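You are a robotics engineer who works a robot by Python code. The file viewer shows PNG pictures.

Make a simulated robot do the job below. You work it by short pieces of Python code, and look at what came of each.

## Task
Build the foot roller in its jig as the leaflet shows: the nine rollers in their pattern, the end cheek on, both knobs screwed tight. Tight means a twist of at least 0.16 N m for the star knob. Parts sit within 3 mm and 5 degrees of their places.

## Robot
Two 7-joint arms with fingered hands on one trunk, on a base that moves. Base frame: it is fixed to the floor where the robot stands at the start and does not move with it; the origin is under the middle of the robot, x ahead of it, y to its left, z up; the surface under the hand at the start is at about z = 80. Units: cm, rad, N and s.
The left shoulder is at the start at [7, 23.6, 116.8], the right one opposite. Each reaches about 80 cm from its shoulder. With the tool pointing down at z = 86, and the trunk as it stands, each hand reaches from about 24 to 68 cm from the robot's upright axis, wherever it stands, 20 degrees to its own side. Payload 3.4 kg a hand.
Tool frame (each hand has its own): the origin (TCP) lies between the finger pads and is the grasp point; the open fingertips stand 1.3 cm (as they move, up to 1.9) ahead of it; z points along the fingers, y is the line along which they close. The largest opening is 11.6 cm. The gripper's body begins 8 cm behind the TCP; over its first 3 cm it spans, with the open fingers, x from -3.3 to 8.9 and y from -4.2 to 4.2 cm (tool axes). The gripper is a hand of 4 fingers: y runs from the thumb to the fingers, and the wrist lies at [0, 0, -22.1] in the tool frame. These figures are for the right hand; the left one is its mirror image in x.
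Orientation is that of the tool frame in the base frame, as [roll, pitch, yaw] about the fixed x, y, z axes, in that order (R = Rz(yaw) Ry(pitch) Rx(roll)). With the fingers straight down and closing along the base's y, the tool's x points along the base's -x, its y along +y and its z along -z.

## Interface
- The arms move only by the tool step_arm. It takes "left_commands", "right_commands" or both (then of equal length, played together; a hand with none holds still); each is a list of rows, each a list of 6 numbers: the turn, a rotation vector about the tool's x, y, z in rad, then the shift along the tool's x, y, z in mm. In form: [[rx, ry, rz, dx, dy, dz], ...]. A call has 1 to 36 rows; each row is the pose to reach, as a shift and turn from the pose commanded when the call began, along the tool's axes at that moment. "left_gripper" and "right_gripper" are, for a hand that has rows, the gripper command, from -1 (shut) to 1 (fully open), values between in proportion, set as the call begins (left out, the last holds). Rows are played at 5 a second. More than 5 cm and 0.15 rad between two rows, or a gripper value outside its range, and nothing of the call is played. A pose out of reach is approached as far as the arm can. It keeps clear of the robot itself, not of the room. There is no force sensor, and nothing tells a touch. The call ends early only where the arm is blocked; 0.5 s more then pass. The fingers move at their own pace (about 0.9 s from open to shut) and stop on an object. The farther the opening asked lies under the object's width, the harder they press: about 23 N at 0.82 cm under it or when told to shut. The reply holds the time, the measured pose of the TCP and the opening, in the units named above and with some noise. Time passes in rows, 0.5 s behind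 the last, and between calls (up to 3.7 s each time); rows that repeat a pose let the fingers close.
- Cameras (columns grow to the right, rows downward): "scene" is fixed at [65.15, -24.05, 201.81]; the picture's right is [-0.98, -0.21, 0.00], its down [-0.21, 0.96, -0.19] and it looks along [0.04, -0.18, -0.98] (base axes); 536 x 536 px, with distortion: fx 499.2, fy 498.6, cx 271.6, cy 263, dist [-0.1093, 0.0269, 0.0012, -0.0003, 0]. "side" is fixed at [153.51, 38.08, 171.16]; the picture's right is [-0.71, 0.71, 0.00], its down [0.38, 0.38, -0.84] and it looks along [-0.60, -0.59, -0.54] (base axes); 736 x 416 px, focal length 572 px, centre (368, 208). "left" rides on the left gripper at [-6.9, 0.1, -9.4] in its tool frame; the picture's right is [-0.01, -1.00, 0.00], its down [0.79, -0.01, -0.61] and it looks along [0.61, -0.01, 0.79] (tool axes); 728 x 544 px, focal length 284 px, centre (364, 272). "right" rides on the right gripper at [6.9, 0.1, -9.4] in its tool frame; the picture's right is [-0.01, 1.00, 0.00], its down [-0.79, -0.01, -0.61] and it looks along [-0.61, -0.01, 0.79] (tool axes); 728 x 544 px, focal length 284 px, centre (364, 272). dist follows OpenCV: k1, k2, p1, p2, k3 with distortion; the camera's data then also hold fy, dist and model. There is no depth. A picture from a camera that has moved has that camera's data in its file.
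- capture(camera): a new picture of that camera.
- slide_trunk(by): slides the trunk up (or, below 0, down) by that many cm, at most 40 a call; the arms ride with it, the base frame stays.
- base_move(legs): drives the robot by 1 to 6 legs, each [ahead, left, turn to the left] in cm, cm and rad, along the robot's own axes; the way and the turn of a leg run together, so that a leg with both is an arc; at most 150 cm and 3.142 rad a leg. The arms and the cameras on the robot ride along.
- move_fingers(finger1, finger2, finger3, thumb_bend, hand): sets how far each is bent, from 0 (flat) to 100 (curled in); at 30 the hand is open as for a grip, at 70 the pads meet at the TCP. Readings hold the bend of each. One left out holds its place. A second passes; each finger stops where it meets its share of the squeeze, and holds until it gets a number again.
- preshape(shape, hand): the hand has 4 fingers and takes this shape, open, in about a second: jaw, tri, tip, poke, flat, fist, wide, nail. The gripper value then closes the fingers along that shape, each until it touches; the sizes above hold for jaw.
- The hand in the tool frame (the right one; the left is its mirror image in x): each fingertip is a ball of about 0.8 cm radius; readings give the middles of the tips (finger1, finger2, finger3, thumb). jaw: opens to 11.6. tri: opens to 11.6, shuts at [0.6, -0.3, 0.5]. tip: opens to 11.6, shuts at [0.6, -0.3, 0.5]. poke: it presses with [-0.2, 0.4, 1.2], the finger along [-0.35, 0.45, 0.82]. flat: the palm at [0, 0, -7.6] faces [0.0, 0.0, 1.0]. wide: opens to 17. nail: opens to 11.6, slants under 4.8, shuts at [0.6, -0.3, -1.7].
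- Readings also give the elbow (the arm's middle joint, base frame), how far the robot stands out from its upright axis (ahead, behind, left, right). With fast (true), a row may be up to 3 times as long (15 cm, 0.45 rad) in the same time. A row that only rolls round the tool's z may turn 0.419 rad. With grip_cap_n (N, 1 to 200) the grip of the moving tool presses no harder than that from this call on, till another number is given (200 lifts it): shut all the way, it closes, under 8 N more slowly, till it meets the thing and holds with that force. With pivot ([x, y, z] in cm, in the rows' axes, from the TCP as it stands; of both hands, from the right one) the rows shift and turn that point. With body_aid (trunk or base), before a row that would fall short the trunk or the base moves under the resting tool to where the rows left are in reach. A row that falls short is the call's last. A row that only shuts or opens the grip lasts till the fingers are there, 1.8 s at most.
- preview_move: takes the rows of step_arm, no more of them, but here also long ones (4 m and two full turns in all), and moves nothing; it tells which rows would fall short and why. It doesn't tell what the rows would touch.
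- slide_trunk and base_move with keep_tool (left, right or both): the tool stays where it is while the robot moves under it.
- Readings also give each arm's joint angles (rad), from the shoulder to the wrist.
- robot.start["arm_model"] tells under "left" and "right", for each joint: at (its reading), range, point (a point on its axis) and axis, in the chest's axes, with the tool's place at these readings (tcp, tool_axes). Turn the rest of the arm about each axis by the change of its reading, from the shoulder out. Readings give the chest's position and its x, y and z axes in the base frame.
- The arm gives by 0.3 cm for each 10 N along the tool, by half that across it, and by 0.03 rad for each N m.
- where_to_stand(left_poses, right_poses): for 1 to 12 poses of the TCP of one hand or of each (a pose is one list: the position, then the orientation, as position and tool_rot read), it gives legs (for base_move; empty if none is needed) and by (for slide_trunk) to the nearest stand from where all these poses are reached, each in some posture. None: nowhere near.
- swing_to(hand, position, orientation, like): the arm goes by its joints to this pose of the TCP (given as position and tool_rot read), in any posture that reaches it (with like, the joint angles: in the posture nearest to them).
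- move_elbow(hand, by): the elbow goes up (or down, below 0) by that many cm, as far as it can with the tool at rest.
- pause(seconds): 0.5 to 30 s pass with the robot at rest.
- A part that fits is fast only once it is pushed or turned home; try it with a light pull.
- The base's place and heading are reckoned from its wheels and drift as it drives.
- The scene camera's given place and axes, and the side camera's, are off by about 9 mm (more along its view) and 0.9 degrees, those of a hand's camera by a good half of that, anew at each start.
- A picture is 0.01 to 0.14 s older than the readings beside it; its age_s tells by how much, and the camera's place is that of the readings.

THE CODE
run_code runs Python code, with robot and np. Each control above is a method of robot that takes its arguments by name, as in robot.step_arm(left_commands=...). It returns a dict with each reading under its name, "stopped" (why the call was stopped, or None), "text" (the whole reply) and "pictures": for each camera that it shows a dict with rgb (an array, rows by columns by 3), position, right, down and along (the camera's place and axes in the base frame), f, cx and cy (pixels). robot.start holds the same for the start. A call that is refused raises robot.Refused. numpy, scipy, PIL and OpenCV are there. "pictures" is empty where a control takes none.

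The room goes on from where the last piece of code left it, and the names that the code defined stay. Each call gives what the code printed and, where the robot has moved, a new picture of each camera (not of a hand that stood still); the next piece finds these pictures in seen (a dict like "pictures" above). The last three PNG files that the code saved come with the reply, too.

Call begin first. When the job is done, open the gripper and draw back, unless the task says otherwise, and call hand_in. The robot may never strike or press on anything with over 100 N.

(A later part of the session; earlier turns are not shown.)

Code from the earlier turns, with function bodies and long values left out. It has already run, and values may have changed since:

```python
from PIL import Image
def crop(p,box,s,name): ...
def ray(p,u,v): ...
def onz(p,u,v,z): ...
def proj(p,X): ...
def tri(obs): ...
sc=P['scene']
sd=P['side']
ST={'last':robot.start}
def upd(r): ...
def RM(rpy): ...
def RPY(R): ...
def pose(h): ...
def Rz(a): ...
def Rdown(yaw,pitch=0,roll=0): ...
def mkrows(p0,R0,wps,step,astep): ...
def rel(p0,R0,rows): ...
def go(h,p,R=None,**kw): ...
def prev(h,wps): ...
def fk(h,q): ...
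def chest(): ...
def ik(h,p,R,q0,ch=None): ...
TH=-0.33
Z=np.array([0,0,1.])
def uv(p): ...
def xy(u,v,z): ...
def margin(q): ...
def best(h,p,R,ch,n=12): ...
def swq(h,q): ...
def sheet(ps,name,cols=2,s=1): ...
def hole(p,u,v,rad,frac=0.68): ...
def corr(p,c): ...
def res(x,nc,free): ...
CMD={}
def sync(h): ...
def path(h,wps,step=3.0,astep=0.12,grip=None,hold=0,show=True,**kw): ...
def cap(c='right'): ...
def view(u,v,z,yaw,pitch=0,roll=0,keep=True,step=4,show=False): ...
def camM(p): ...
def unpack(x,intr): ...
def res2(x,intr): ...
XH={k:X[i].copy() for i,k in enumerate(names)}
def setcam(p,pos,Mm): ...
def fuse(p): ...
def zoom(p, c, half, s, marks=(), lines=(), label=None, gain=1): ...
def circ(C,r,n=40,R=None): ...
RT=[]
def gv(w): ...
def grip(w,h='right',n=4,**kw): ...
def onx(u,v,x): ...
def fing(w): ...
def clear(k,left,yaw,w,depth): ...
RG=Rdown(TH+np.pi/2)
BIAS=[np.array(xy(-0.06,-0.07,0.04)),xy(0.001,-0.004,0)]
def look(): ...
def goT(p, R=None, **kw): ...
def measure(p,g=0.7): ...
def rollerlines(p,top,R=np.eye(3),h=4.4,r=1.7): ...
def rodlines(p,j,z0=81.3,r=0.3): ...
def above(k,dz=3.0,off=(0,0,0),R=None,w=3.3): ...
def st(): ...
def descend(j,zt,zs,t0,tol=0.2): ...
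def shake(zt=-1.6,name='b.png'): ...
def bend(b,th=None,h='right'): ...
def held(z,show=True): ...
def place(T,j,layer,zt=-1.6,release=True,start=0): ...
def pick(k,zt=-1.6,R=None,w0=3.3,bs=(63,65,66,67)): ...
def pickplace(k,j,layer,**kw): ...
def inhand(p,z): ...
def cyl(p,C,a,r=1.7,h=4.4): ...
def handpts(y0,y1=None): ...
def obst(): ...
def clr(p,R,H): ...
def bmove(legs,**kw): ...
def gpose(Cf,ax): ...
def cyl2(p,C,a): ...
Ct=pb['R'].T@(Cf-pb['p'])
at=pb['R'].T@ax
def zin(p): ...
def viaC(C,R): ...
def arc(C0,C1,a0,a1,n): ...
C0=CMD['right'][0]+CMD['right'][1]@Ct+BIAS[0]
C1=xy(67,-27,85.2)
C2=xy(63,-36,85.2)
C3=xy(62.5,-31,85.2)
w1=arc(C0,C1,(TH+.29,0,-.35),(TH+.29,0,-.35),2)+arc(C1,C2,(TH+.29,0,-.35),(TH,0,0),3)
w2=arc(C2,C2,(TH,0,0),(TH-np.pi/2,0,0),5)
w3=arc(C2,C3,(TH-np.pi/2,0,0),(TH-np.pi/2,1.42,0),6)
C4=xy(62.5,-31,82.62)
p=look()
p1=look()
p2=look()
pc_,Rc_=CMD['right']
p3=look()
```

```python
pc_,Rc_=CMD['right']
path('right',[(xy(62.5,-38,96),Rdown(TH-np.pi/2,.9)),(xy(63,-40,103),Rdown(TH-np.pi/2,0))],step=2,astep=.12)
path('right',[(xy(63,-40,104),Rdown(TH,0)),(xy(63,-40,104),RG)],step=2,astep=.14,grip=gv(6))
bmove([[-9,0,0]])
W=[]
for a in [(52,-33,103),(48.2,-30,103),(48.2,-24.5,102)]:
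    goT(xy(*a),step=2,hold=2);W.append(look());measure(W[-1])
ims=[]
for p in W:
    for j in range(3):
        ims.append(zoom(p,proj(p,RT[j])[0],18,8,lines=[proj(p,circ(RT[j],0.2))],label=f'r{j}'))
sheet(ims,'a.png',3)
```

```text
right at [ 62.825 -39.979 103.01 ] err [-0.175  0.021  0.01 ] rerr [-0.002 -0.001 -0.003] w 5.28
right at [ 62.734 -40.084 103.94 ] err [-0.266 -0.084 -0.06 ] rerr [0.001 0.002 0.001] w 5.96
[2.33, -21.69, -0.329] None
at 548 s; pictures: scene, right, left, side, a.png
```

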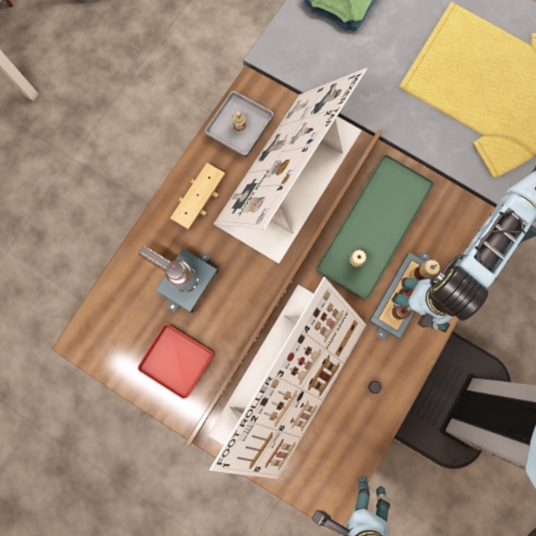

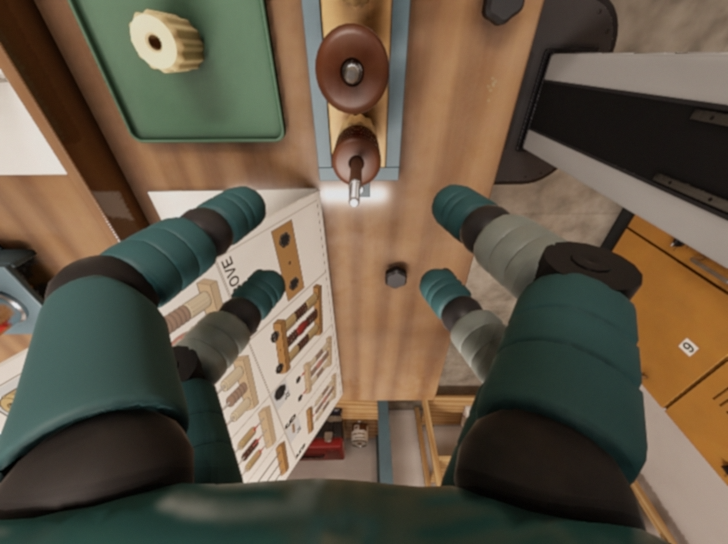

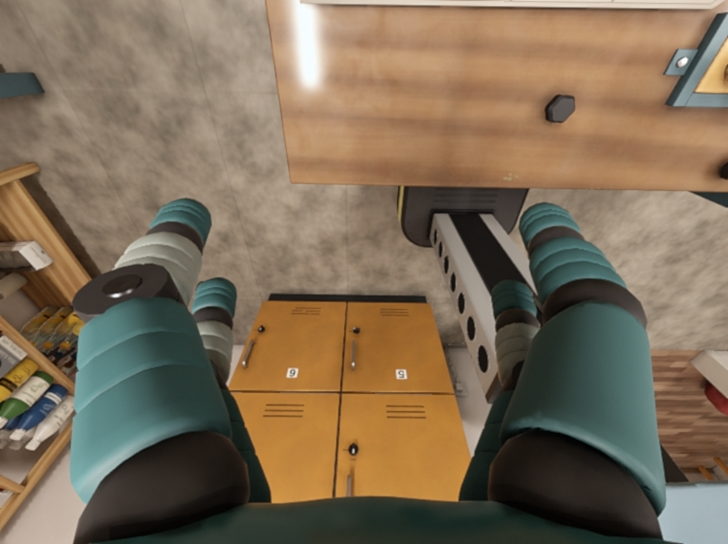

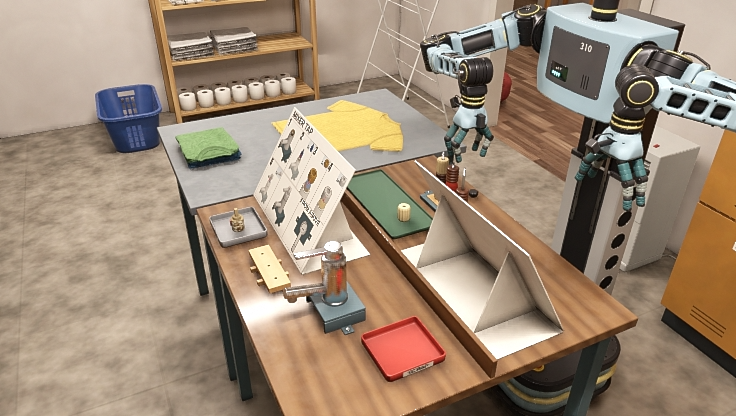

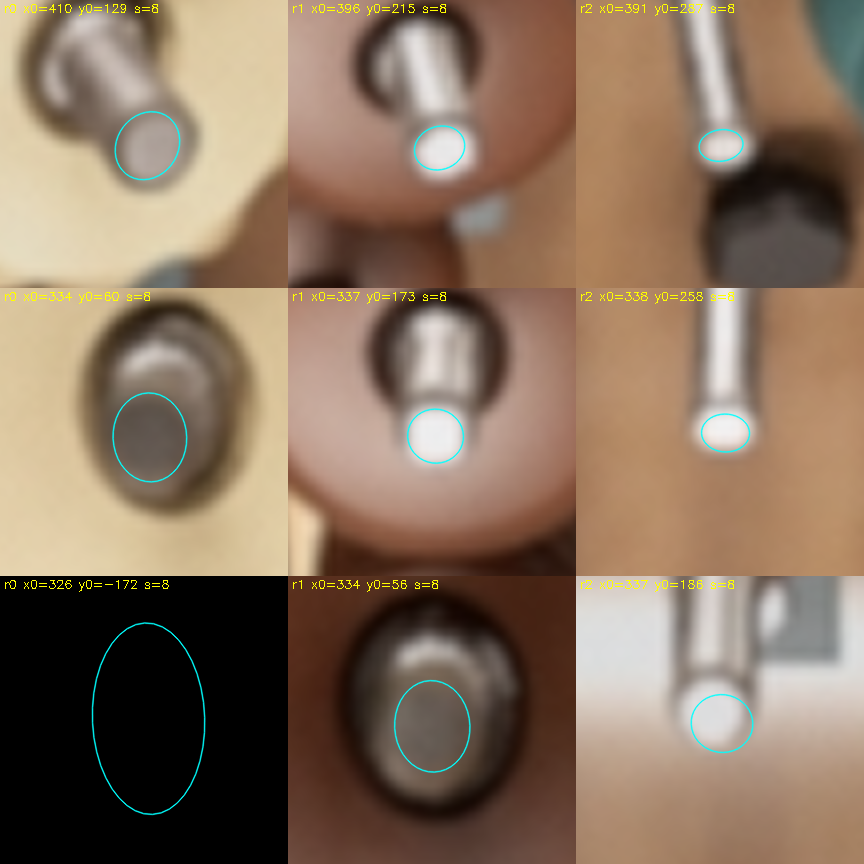

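```python
XH['L4']=onz(W[2],154,43,84.72);print(uv(XH['L4']))
goT(xy(56,-30,102),step=3,grip_cap_n=10)
pickplace('L4',2,2)
```

```text
[ 62.707 -31.515  84.72 ]
L4 seen off [ 0.073 -0.1    0.   ] pose err [-0.037 -0.016  0.027]
before [ 0.155  0.08  -1.6  ] [-0.085  0.012 -1.512]
558.8 0.87 [[1.88, 1.33, 0.53], [-1.87, 1.49, 0.61], [-1.9, -1.47, 0.59], [1.99, -1.01, 0.41]] [66.0, 65.0, 65.0, 68.0]
[-0.066 -0.003 -1.6  ]
563.3 0.86 [[1.88, 1.33, 0.53], [-1.87, 1.49, 0.61], [-1.9, -1.47, 0.59], [1.99, -1.01, 0.41]] [66.0, 65.0, 65.0, 68.0]
[-0.082  0.021 -1.6  ]
  held [-0.104  0.021 -1.6  ] 11.2 w 0.8 tcp [ 48.202 -24.329 101.223]
  over tip [ 0.016 -0.079  0.483]
  over tip [-0.073 -0.171  0.543]
  held [-0.106  0.023 -1.6  ] 11.2 w 0.8 tcp [ 48.25  -24.515  99.526]
  held [-0.106  0.023 -1.6  ] 11.2 w 0.8 tcp [ 48.216 -24.625  99.149]
  held [-0.105  0.023 -1.6  ] 11.2 w 0.8 tcp [ 48.242 -24.51   98.319]
  held [-0.114  0.021 -1.6  ] 11.3 w 0.79 tcp [ 48.184 -24.597  97.286]
Traceback (most recent call last):
  File "code65", line 4, in <module>
    pickplace('L4',2,2)
    ~~~~~~~~~^^^^^^^^^^
  File "code50", line 8, in pickplace
    place(T,j,layer)
    ~~~~~^^^^^^^^^^^
  File "code46", line 20, in place
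    goT(np.r_[RT[j][:2],z]-RG@off,step=.5,hold=1);p,t=held(zt)
                                                      ~~~~^^^^
  File "code44", line 5, in held
    if w<0.8 or np.hypot(*t[:2])>0.45 or not 9<r<15: raise RuntimeError('grip changed')
                                                     ^^^^^^^^^^^^^^^^^^^^^^^^^^^^^^^^^^
RuntimeError: grip changed
at 575 s; pictures: scene, right, side, b.png
```

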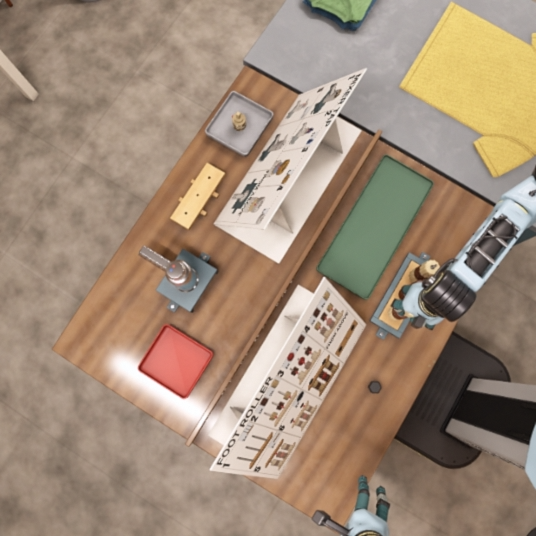

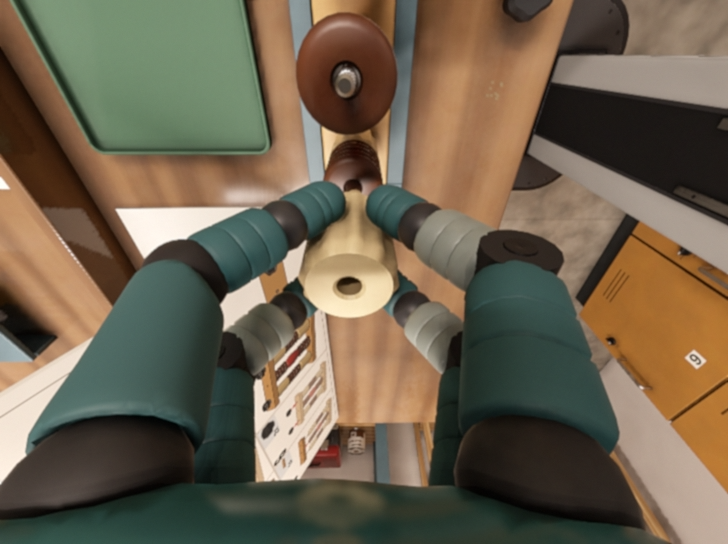

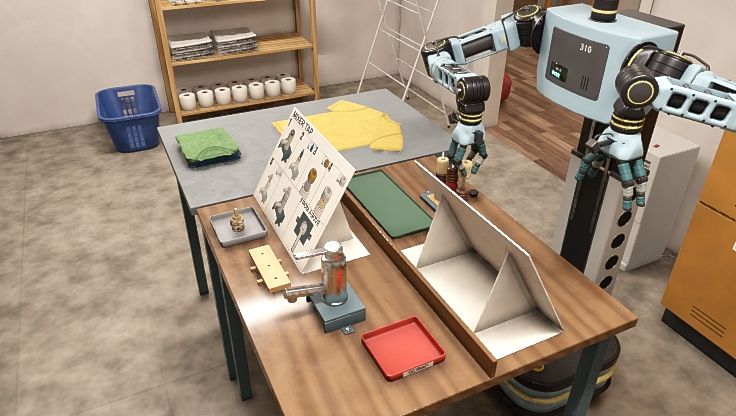

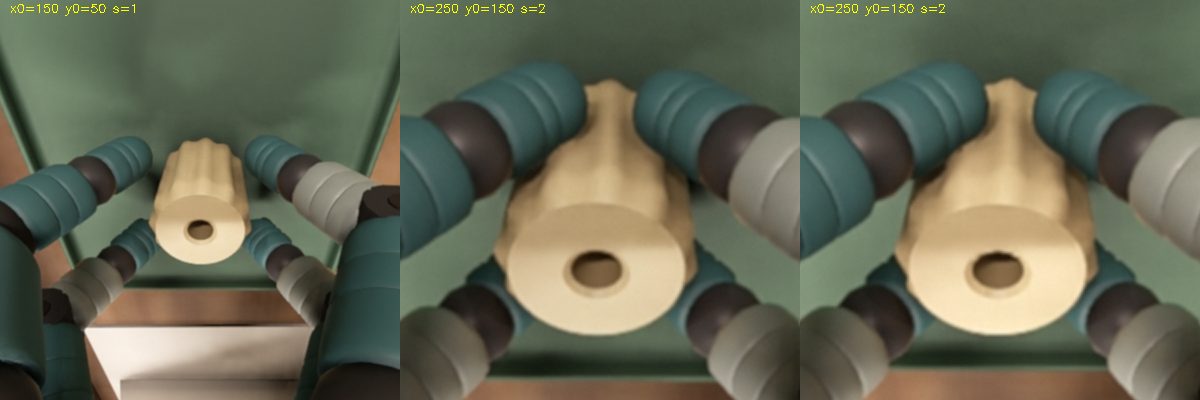

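```python
off=np.array([-0.04,0.02,0])
for z in (95.5,94,93.25):
    goT(np.r_[RT[2][:2],z]-RG@off,step=.7,hold=1);p=look();print(uv(p['p']),ST['last']['right_grip_width'])
grip(3.6,n=5);goT(np.r_[RT[2][:2],103],step=2,grip=gv(11))
W=[]
goT(xy(58,-33,104),step=3);goT(xy(60,-31,101),Rdown(TH+np.pi/2,0,0.0),step=3,hold=1);W.append(look())
goT(xy(52,-33,104),step=3)
goT(xy(46,-30,104),Rdown(TH,0),step=3,astep=.14);goT(xy(41,-30,97),Rdown(TH,-0.45),step=2,hold=1);W.append(look())
print(ST['last']['right_joint angles'])
sheet(W,'a.png')
```

```text
[ 48.201 -24.631  95.463] 1.67
[ 48.166 -24.539  93.864] 1.46
[ 48.248 -24.512  93.163] 1.13
clock: 591.3
left_position: [44.88, 1.93, 110.85]
left_tool_rot: [-3.14, -0.002, 2.811]
left_grip_width: 11.57
left_shape: jaw
left_bend: [30.0, 30.0, 30.0, 30.0]
left_fingertips: [[-1.91, 6.54, 0.55], [1.87, 6.53, 0.55], [1.78, -6.59, 0.49], [-1.87, -6.62, 0.56]]
left_joint angles: [2.021, 1.684, -1.777, 2.292, -1.449, 1.784, -0.944]
left_elbow: [25.33, 24.29, 126.46]
right_position: [29.94, -41.9, 97.82]
right_tool_rot: [3.139, 0.389, 2.808]
right_grip_width: 10.95
right_shape: jaw
right_bend: [32.0, 33.0, 32.0, 32.0]
right_fingertips: [[1.92, 6.27, 0.42], [-1.89, 6.24, 0.48], [-1.87, -6.32, 0.54], [1.93, -6.23, 0.53]]
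right_joint angles: [1.084, 0.775, -1.553, 2.515, 0.716, -1.705, 0.105]
right_elbow: [13.69, -68.73, 117.1]
right hand out of reach, approached as far as the arm can: row 5 (row 5: joint 4 at its end (1 is at the shoulder); short by 1.2 cm and 0.07 rad)
right joints allow a turn about the tool's z of: [3.491, -4.189]
trunk travel left (down, up): [-77.8, 16.2]
robot x, y, heading: [2.33, -21.69, -0.329]
stands out: [42.4, 26.3, 57.7, 46.7]
chest position: [2.33, -21.65, 127.01]
chest axes: [[0.9463, -0.3234, -0.0015], [0.3234, 0.9463, -0.0008], [0.0017, 0.0003, 1.0]]
Traceback (most recent call last):
  File "code66", line 9, in <module>
    goT(xy(46,-30,104),Rdown(TH,0),step=3,astep=.14);goT(xy(41,-30,97),Rdown(TH,-0.45),step=2,hold=1);W.append(look())
                                                     ~~~^^^^^^^^^^^^^^^^^^^^^^^^^^^^^^^^^^^^^^^^^^^^^
  File "code25", line 8, in goT
    return go('right',np.array(p)-BIAS[0],Rot.from_rotvec(-BIAS[1]).as_matrix()@R,show=False,**kw)
  File "code4", line 38, in go
    def go(h,p,R=None,**kw): return path(h,[(p,R)],**kw)
                                    ~~~~^^^^^^^^^^^^^^^^
  File "code19", line 13, in path
    print(r['text']); sync(h); raise RuntimeError('stopped')
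                               ^^^^^^^^^^^^^^^^^^^^^^^^^^^^^
RuntimeError: stopped
at 591 s; pictures: scene, right, side
```

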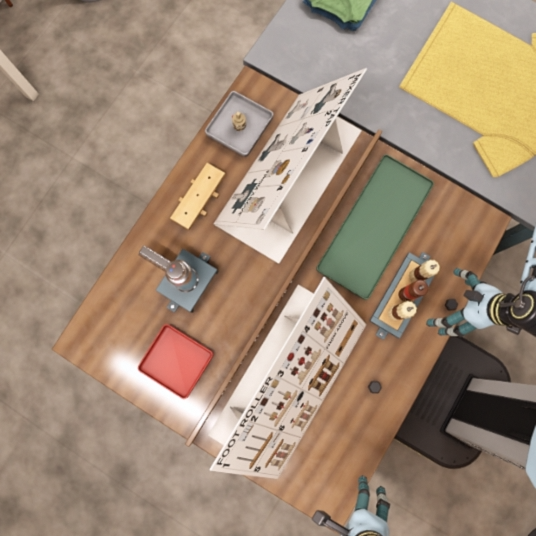

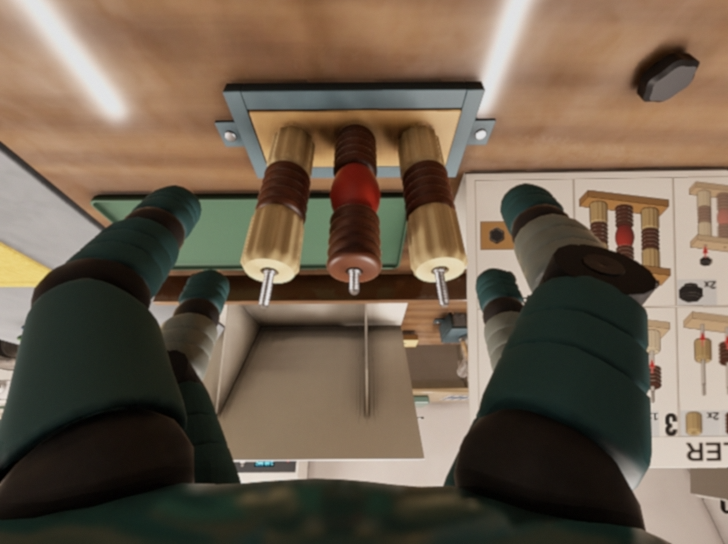

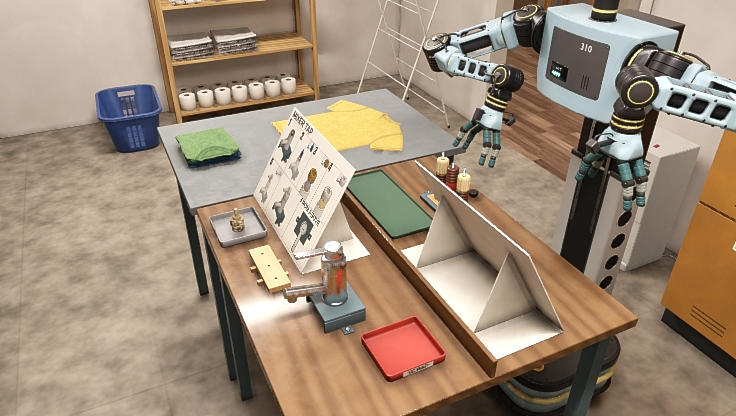

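```python
ps=look();Image.fromarray(np.rot90(zoom(ps,(355,200),150,3),2).copy()).save('c.png')
sync('right');BIAS[0]=np.zeros(3);BIAS[1]=np.zeros(3)
path('right',[(xy(43,-30,104),Rdown(TH,-.2)),(xy(46,-32,108),Rdown(TH,0))],step=2.5)
LV=[]
for yaw,pit in ((-0.8,0),(-1.57,0.0),(-1.85,0.3)):
    w=[(xy(42,20,108),Rdown(TH+yaw,pit))]
    r=prev('left',w)
    if 'fall short' in r['text']: break
    path('left',w,step=3,astep=.14,hold=1);LV.append(cap('left'))
sheet(LV,'a.png')
```

```text
right at [ 45.988 -31.867 107.92 ] err [-0.012  0.133 -0.08 ] rerr [0.005 0.004 0.002] w 10.95
every row is in reach
left fingertips at the last pose, as now bent (base frame): [[53.0, 6.4, 107.6], [51.3, 9.8, 107.6], [39.4, 4.2, 107.6], [41.0, 0.7, 107.6]]
left at [ 41.969  19.798 108.07 ] err [-0.031 -0.202  0.07 ] rerr [-0.002 -0.001  0.004] w 11.57
every row is in reach
left fingertips at the last pose, as now bent (base frame): [[51.9, 1.4, 107.4], [53.1, 5.0, 107.4], [40.6, 9.3, 107.4], [39.4, 5.7, 107.4]]
left at [ 41.95  19.76 108.1 ] err [-0.05 -0.24  0.1 ] rerr [ 0.002 -0.    -0.003] w 11.57
every row is in reach
left fingertips at the last pose, as now bent (base frame): [[50.8, 0.3, 106.9], [52.8, 3.3, 108.0], [42.0, 10.8, 108.0], [39.9, 7.8, 106.8]]
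left at [ 41.969  19.798 108.09 ] err [-0.031 -0.202  0.09 ] rerr [ 0.001 -0.006  0.   ] w 11.57
at 599 s; pictures: scene, right, left, side, c.png, a.png
```

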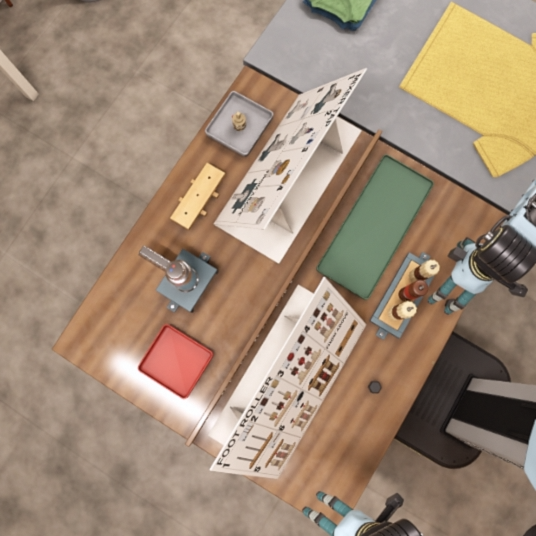

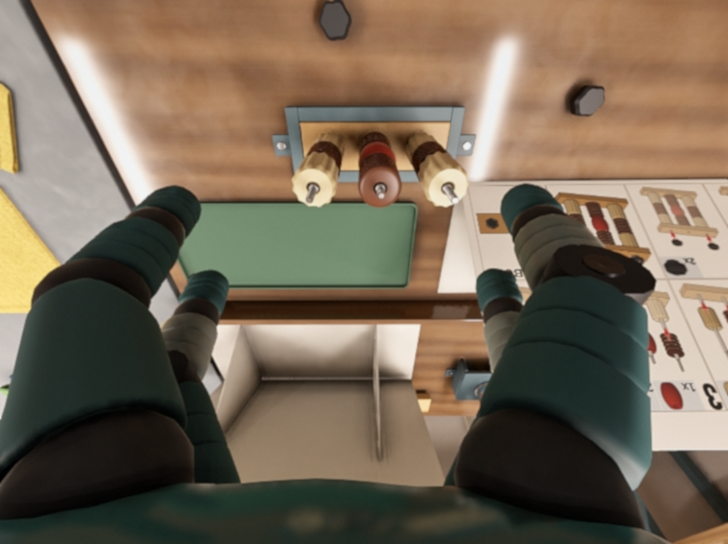

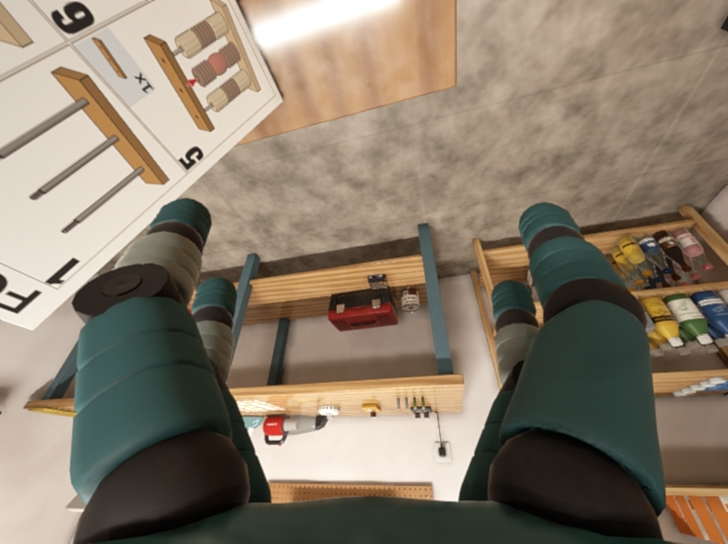

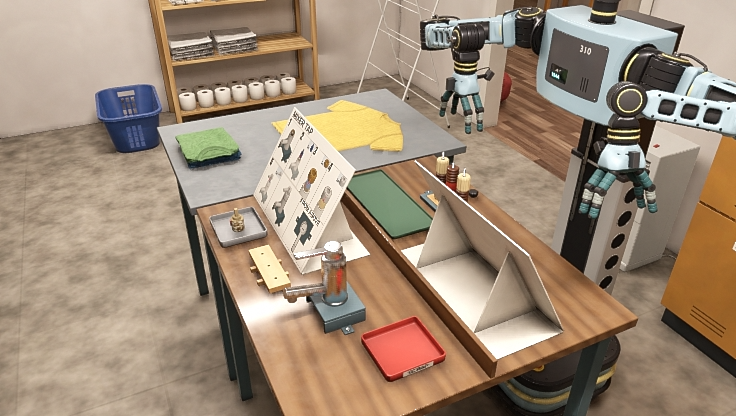

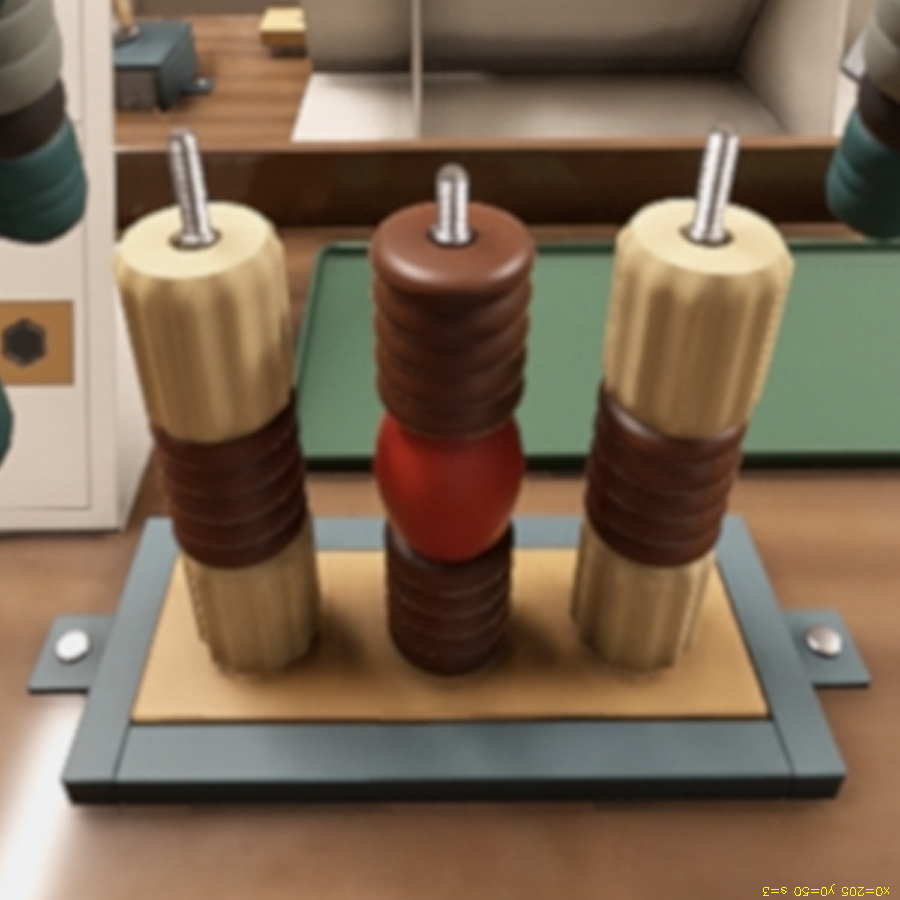

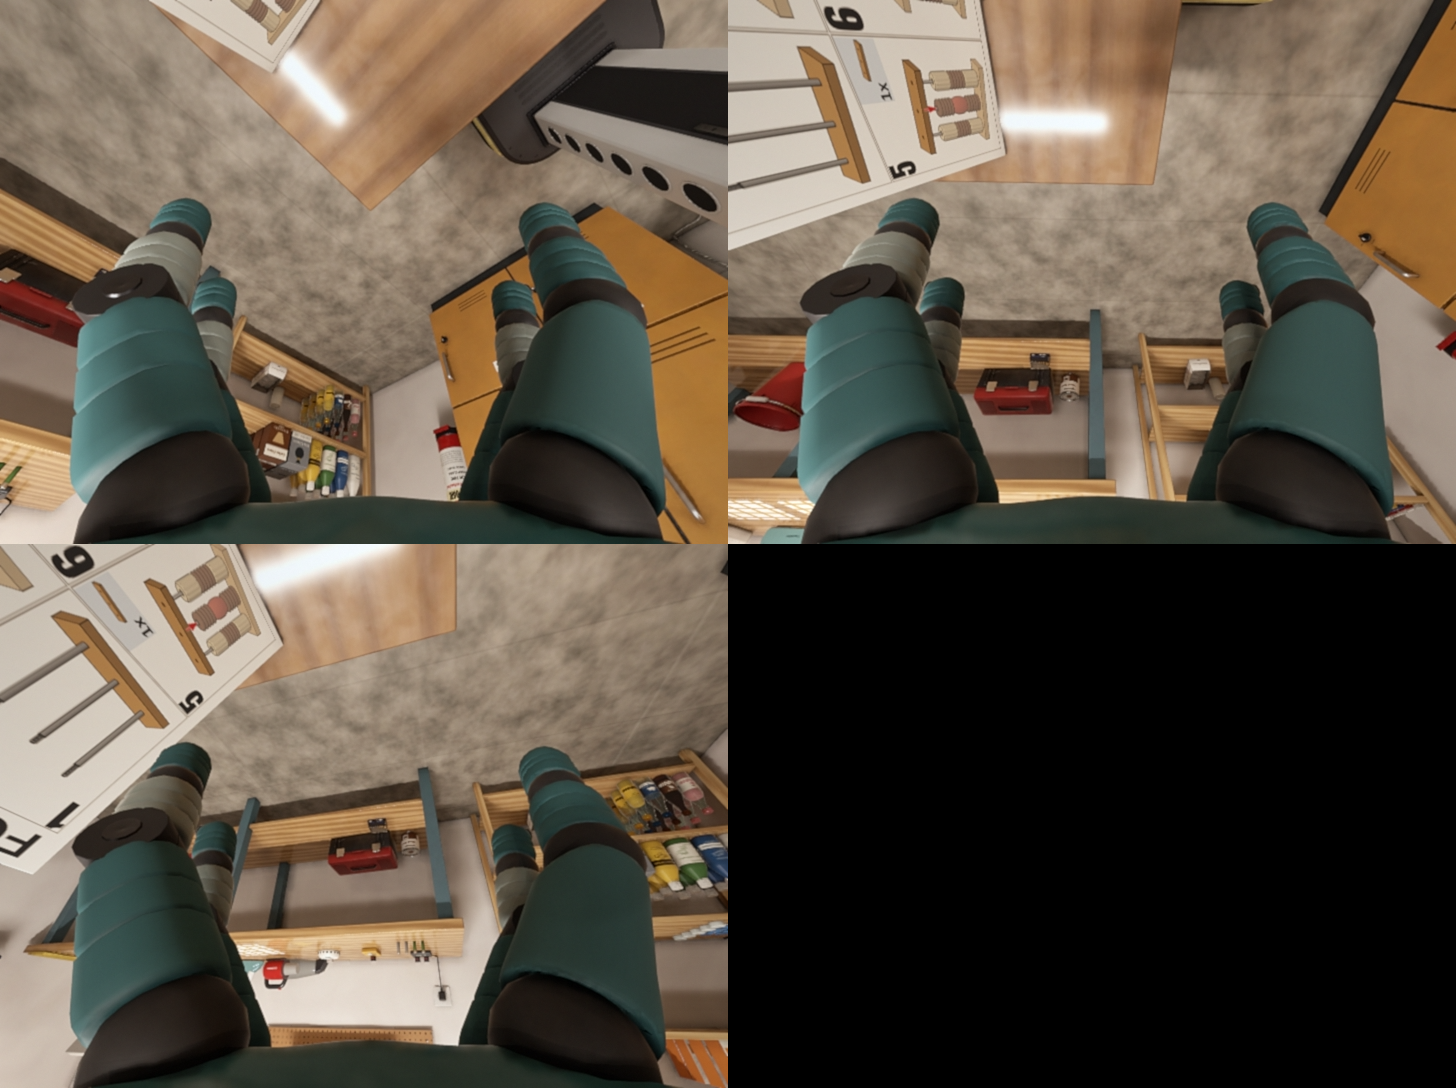

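```python
for n,(i,u,v,z) in dict(benchleg=(2,424,224,0),benchleg2=(2,252,254,0),shelf=(2,476,240,0),shelf2=(2,690,207,0),locker=(0,432,306,0),locker2=(0,592,203,0),tcorner=(2,456,86,80),benchtop=(2,463,375,90),benchtop2=(2,26,404,90)).items(): print(n,uv(onz(LV[i],u,v,z)))
print('far',uv(onz(sc,37,98,0)),uv(onz(sc,0,50,40)),uv(onz(sc,0,25,40)),uv(onz(sc,0,536,0)),uv(onz(sc,0,300,0)),uv(onz(sc,120,0,0)),uv(onz(sc,0,0,0)))
print('corners',uv(onz(sc,52,350,80)),uv(onz(sc,245,65,80)),'cheek',uv(onz(sc,197,195,82.4)))
print('grey',uv(onz(sc,243,60,80)),uv(onz(sc,284,0,80)))
```

```text
benchleg [ 38.085 130.656   0.   ]
benchleg2 [147.754 129.209   0.   ]
shelf [  9.264 152.337   0.   ]
shelf2 [-97.556 154.199   0.   ]
locker [-60.573  68.07    0.   ]
locker2 [-59.856 -19.036   0.   ]
tcorner [33.422 26.559 80.   ]
benchtop [ 33.954 105.779  90.   ]
benchtop2 [227.174 106.104  90.   ]
far [220.91  -44.823   0.   ] [216.684 -45.249  40.   ] [223.976 -53.978  40.   ] [124.131 114.475   0.   ] [178.548  37.847   0.   ] [ 218.188 -106.919    0.   ] [271.665 -78.192   0.   ]
corners [116.383  25.107  80.   ] [116.41  -65.093  80.   ] cheek [106.296 -26.306  82.4  ]
grey [117.718 -66.147  80.   ] [118.227 -89.026  80.   ]
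at 599 s; pictures: none, as the robot has not moved
```

```python
path('left',[(xy(43,12,110),Rdown(TH-0.9,0)),(xy(45,2,110),Rdown(TH,0))],step=3,astep=.14)
path('right',[(xy(46,-36,110),Rdown(TH,0.0))],step=3)
print(ST['last']['stands out'])
bmove([[-12,0,0],[0,92,0]]);x,y,h=ST['last']['robot x, y, heading'];print(uv(np.array([x,y,0])))
```

```text
left at [ 45.059   1.798 110.03 ] err [ 0.059 -0.202  0.03 ] rerr [0.004 0.001 0.003] w 11.57
right at [ 45.883 -35.973 109.8  ] err [-0.117  0.027 -0.2  ] rerr [0.005 0.003 0.003] w 10.95
[45.5, 26.3, 53.9, 50.5]
[20.02, 67.12, -0.32] None
[-2.81  69.986  0.   ]
at 610 s; pictures: scene, right, left, side
```

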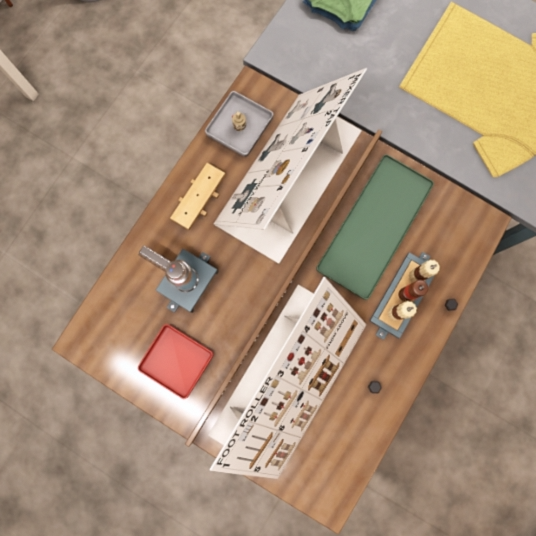

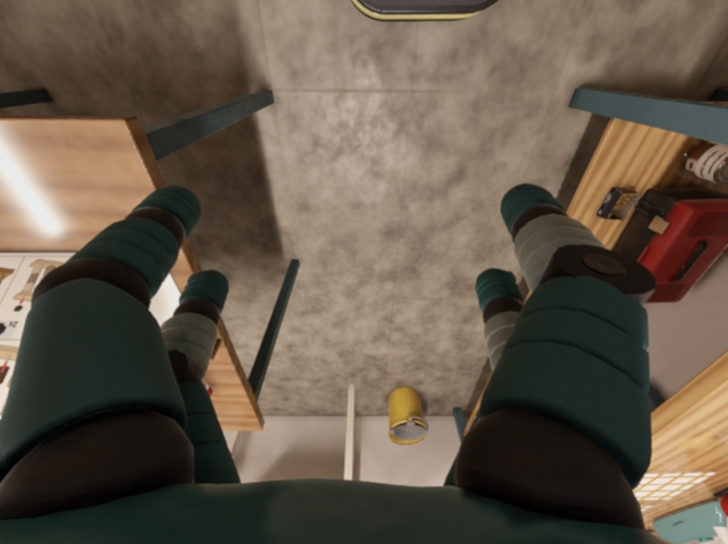

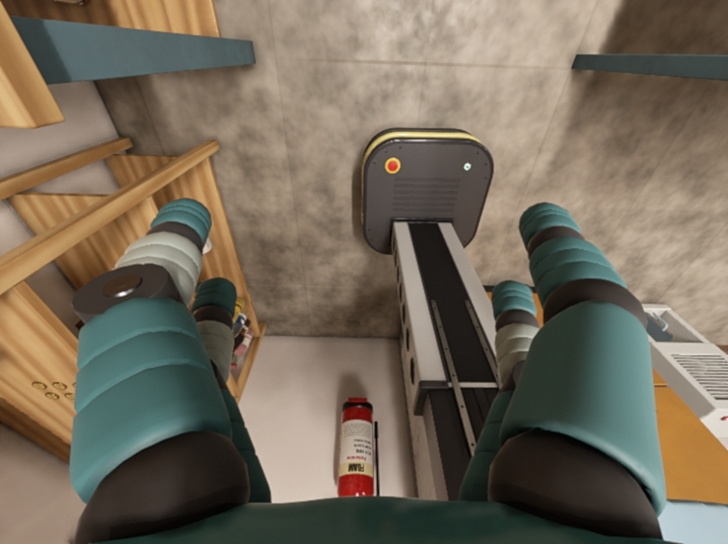

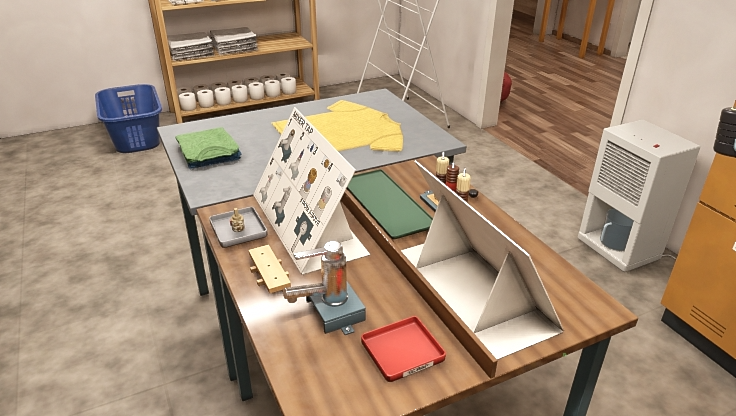

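```python
p=look();pl=cap('left')
for n,(u,v,z) in dict(leg=(272,97,0),leg2=(298,261,0),bench=(572,100,0),far=(351,385,0),bin=(404,390,0),bench2=(455,408,0),tc=(136,118,80),tc2=(262,429,80)).items(): print(n,uv(onz(p,u,v,z)))
print(uv(onz(pl,252,55,0)),[uv(onz(pl,62,120,z)) for z in (70,75,80,85)])
def bgoto(u,v,head=None):
    x,y,h=ST['last']['robot x, y, heading'];d=Rz(-h)@(xy(u,v,0)-[x,y,0]);
    r=bmove([[float(d[0]),float(d[1]),0.0]]);x,y,h=r['robot x, y, heading'];print(uv(np.array([x,y,0])),h-TH);return r
def bturn(head):
    h=ST['last']['robot x, y, heading'][2];return bmove([[0,0,float((head-h+np.pi)%(2*np.pi)-np.pi)]])
bgoto(85,72)
```

```text
leg [38.995 21.282  0.   ]
leg2 [110.436  20.986   0.   ]
bench [ 39.523 129.007  -0.   ]
far [222.612  45.384   0.   ]
bin [229.045  85.444   0.   ]
bench2 [255.273 129.275   0.   ]
tc [33.762 26.476 80.   ]
tc2 [114.858  24.814  80.   ]
[ 38.605 129.776   0.   ] [array([ 30.455, 139.037,  70.   ]), array([ 31.37 , 134.266,  75.   ]), array([ 32.286, 129.496,  80.   ]), array([ 33.201, 124.725,  85.   ])]
[101.43, 41.06, -0.322] None
[82.652 71.712  0.   ] 0.008000000000000007
at 616 s; pictures: scene, right, left, side
```

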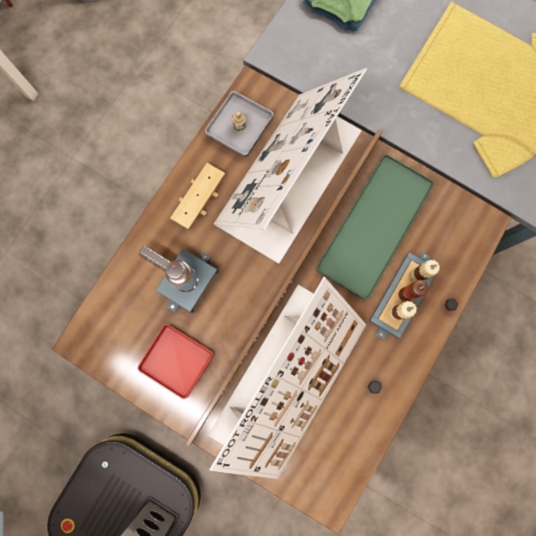

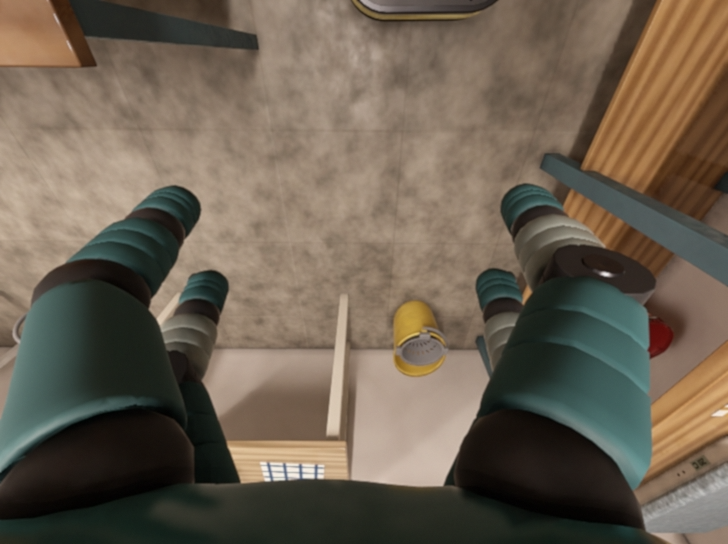

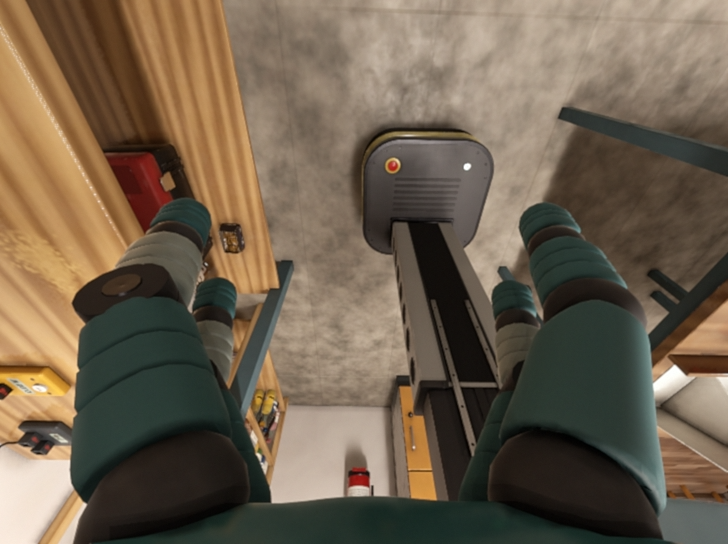

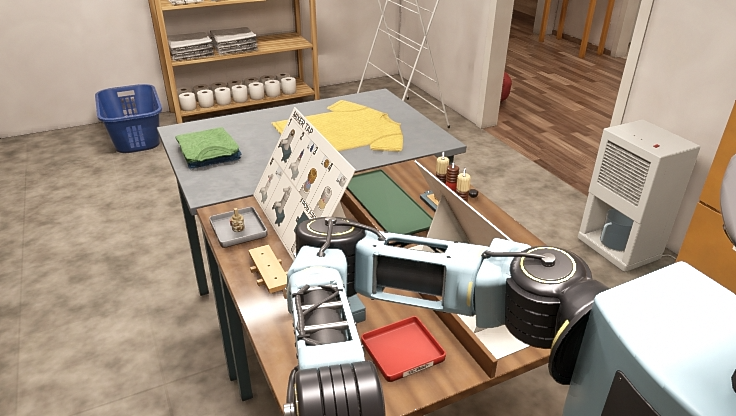

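```python
print(ST['last']['right_elbow'][2],ST['last']['left_elbow'][2])
bgoto(160,62)
bturn(TH-np.pi/2)
p=look();Image.fromarray(np.rot90(p['rgb'],2).copy()).save('a.png')
```

```text
125.03 130.48
[170.53, 8.46, -0.311] None
[158.587  63.263   0.   ] 0.019000000000000017
[170.44, 8.6, -1.884] None
at 624 s; pictures: scene, right, left, side, a.png
```

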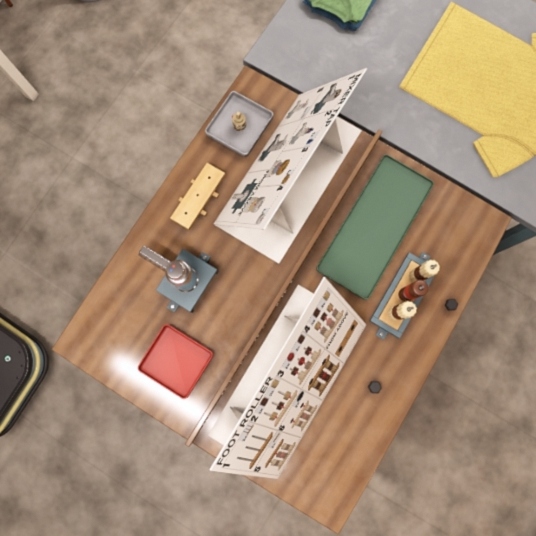

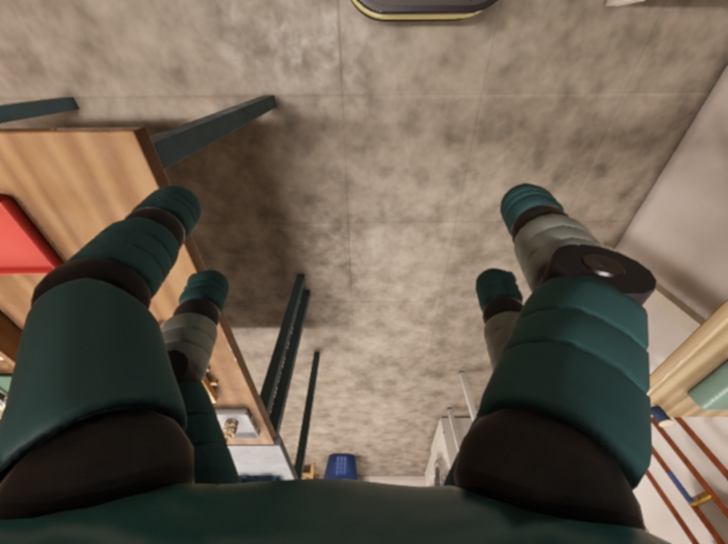

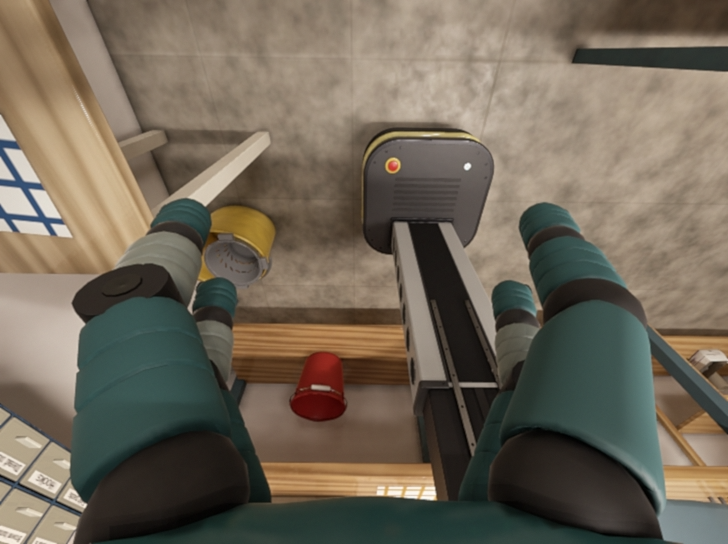

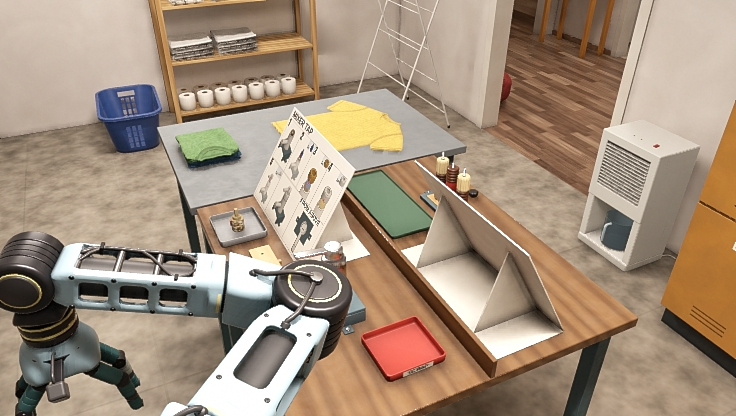

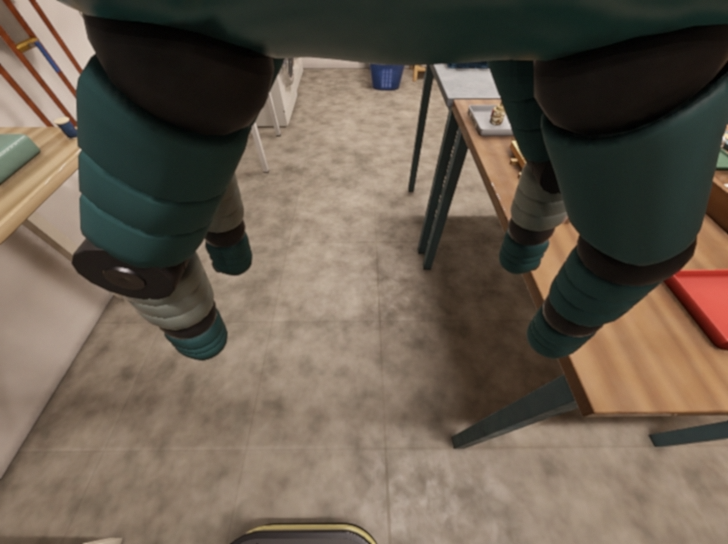

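```python
bturn(TH+np.pi)
bgoto(160,-38);bgoto(147,-38)
print(ST['last']['robot x, y, heading'],uv(pose('right')[0]),uv(pose('left')[0]))
```

```text
[170.14, 8.35, 2.835] None
[141.05, -84.9, 2.85] None
[160.951 -34.613   0.   ] 3.18
[126.75, -83.66, 2.851] None
[147.02  -38.073   0.   ] 3.181
[126.75, -83.66, 2.851] [109.427 -22.844 109.8  ] [111.696 -60.574 109.92 ]
at 636 s; pictures: scene, right, left, side
```

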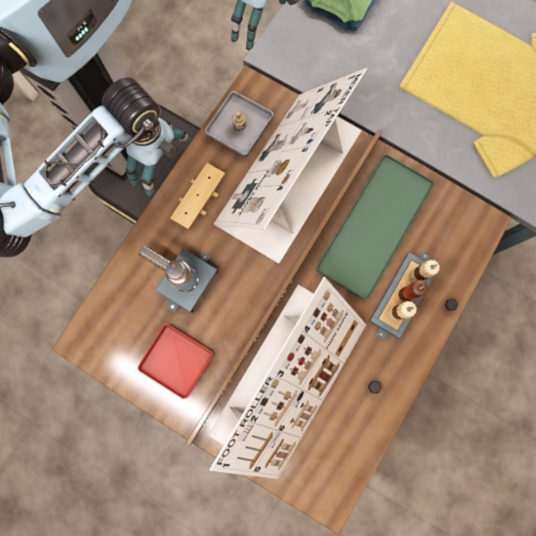

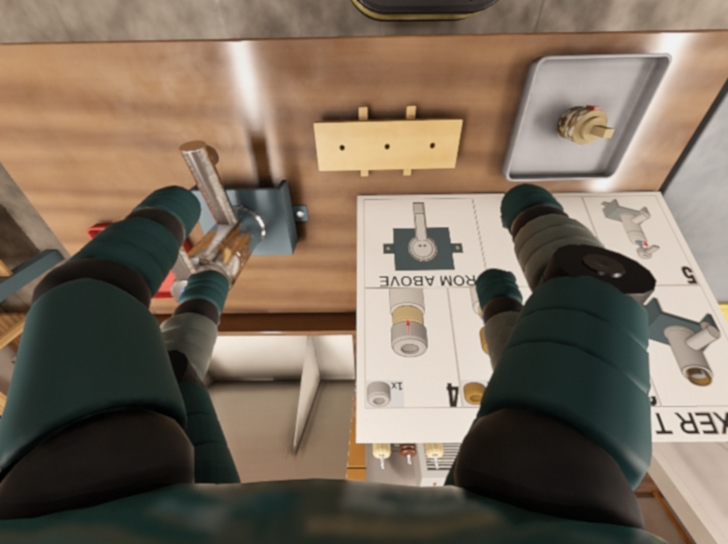

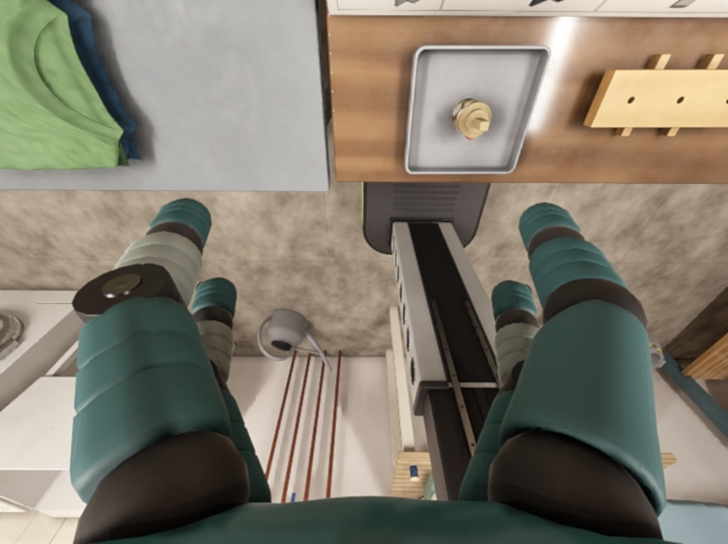

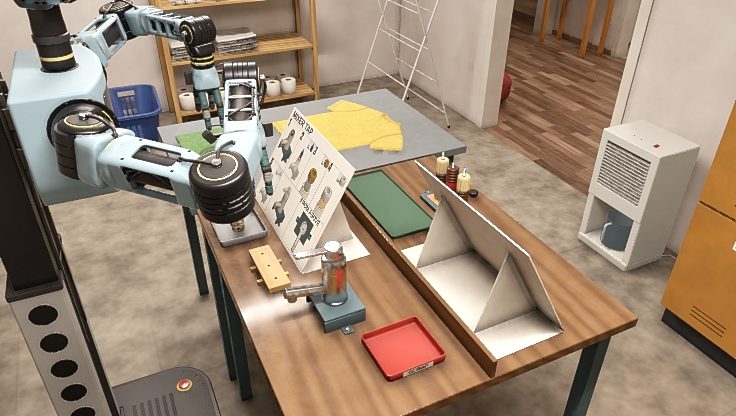

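```python
p0=look();Hc=[onz(p0,u,v,82.4) for u,v in ((342,147),(387,146),(432,145))];print([uv(h) for h in Hc])
e=Hc[0]-Hc[2];e/=np.linalg.norm(e);yawC=np.arctan2(-e[1],-e[0]);print(yawC-TH)
RC=Rdown(yawC);print(uv(RC[:,0]))
print('tap',uv(tri([(sc,180,268),(sd,333,248)])[0]),uv(tri([(sc,143,250),(sd,296,256)])[0]))
W=[p0]
goT(Hc[1]+Z*24,Rdown(yawC-np.pi/2),step=3)
goT(Hc[1]+Z*16-e*2,RC,step=3,astep=.14,hold=2);W.append(look());measure(W[-1])
goT(Hc[1]+Z*8-e*3,RC,step=3,hold=2);W.append(look());measure(W[-1])
goT(Hc[1]+Z*5,RC,step=3,hold=2);W.append(look());measure(W[-1])
print(ST['last']['right_joint angles'])
sheet(W[1:],'a.png')
```

```text
[array([106.982, -20.761,  82.4  ]), array([107.262, -26.192,  82.4  ]), array([107.54 , -31.596,  82.4  ])]
-1.519329760974761
[-0.051  0.999  0.   ]
tap [95.705 -7.485 97.18 ] [104.373  -6.598  98.515]
[1.141, 0.745, -1.632, 1.927, 1.143, -1.356, -1.916]
at 643 s; pictures: scene, right, side, a.png
```

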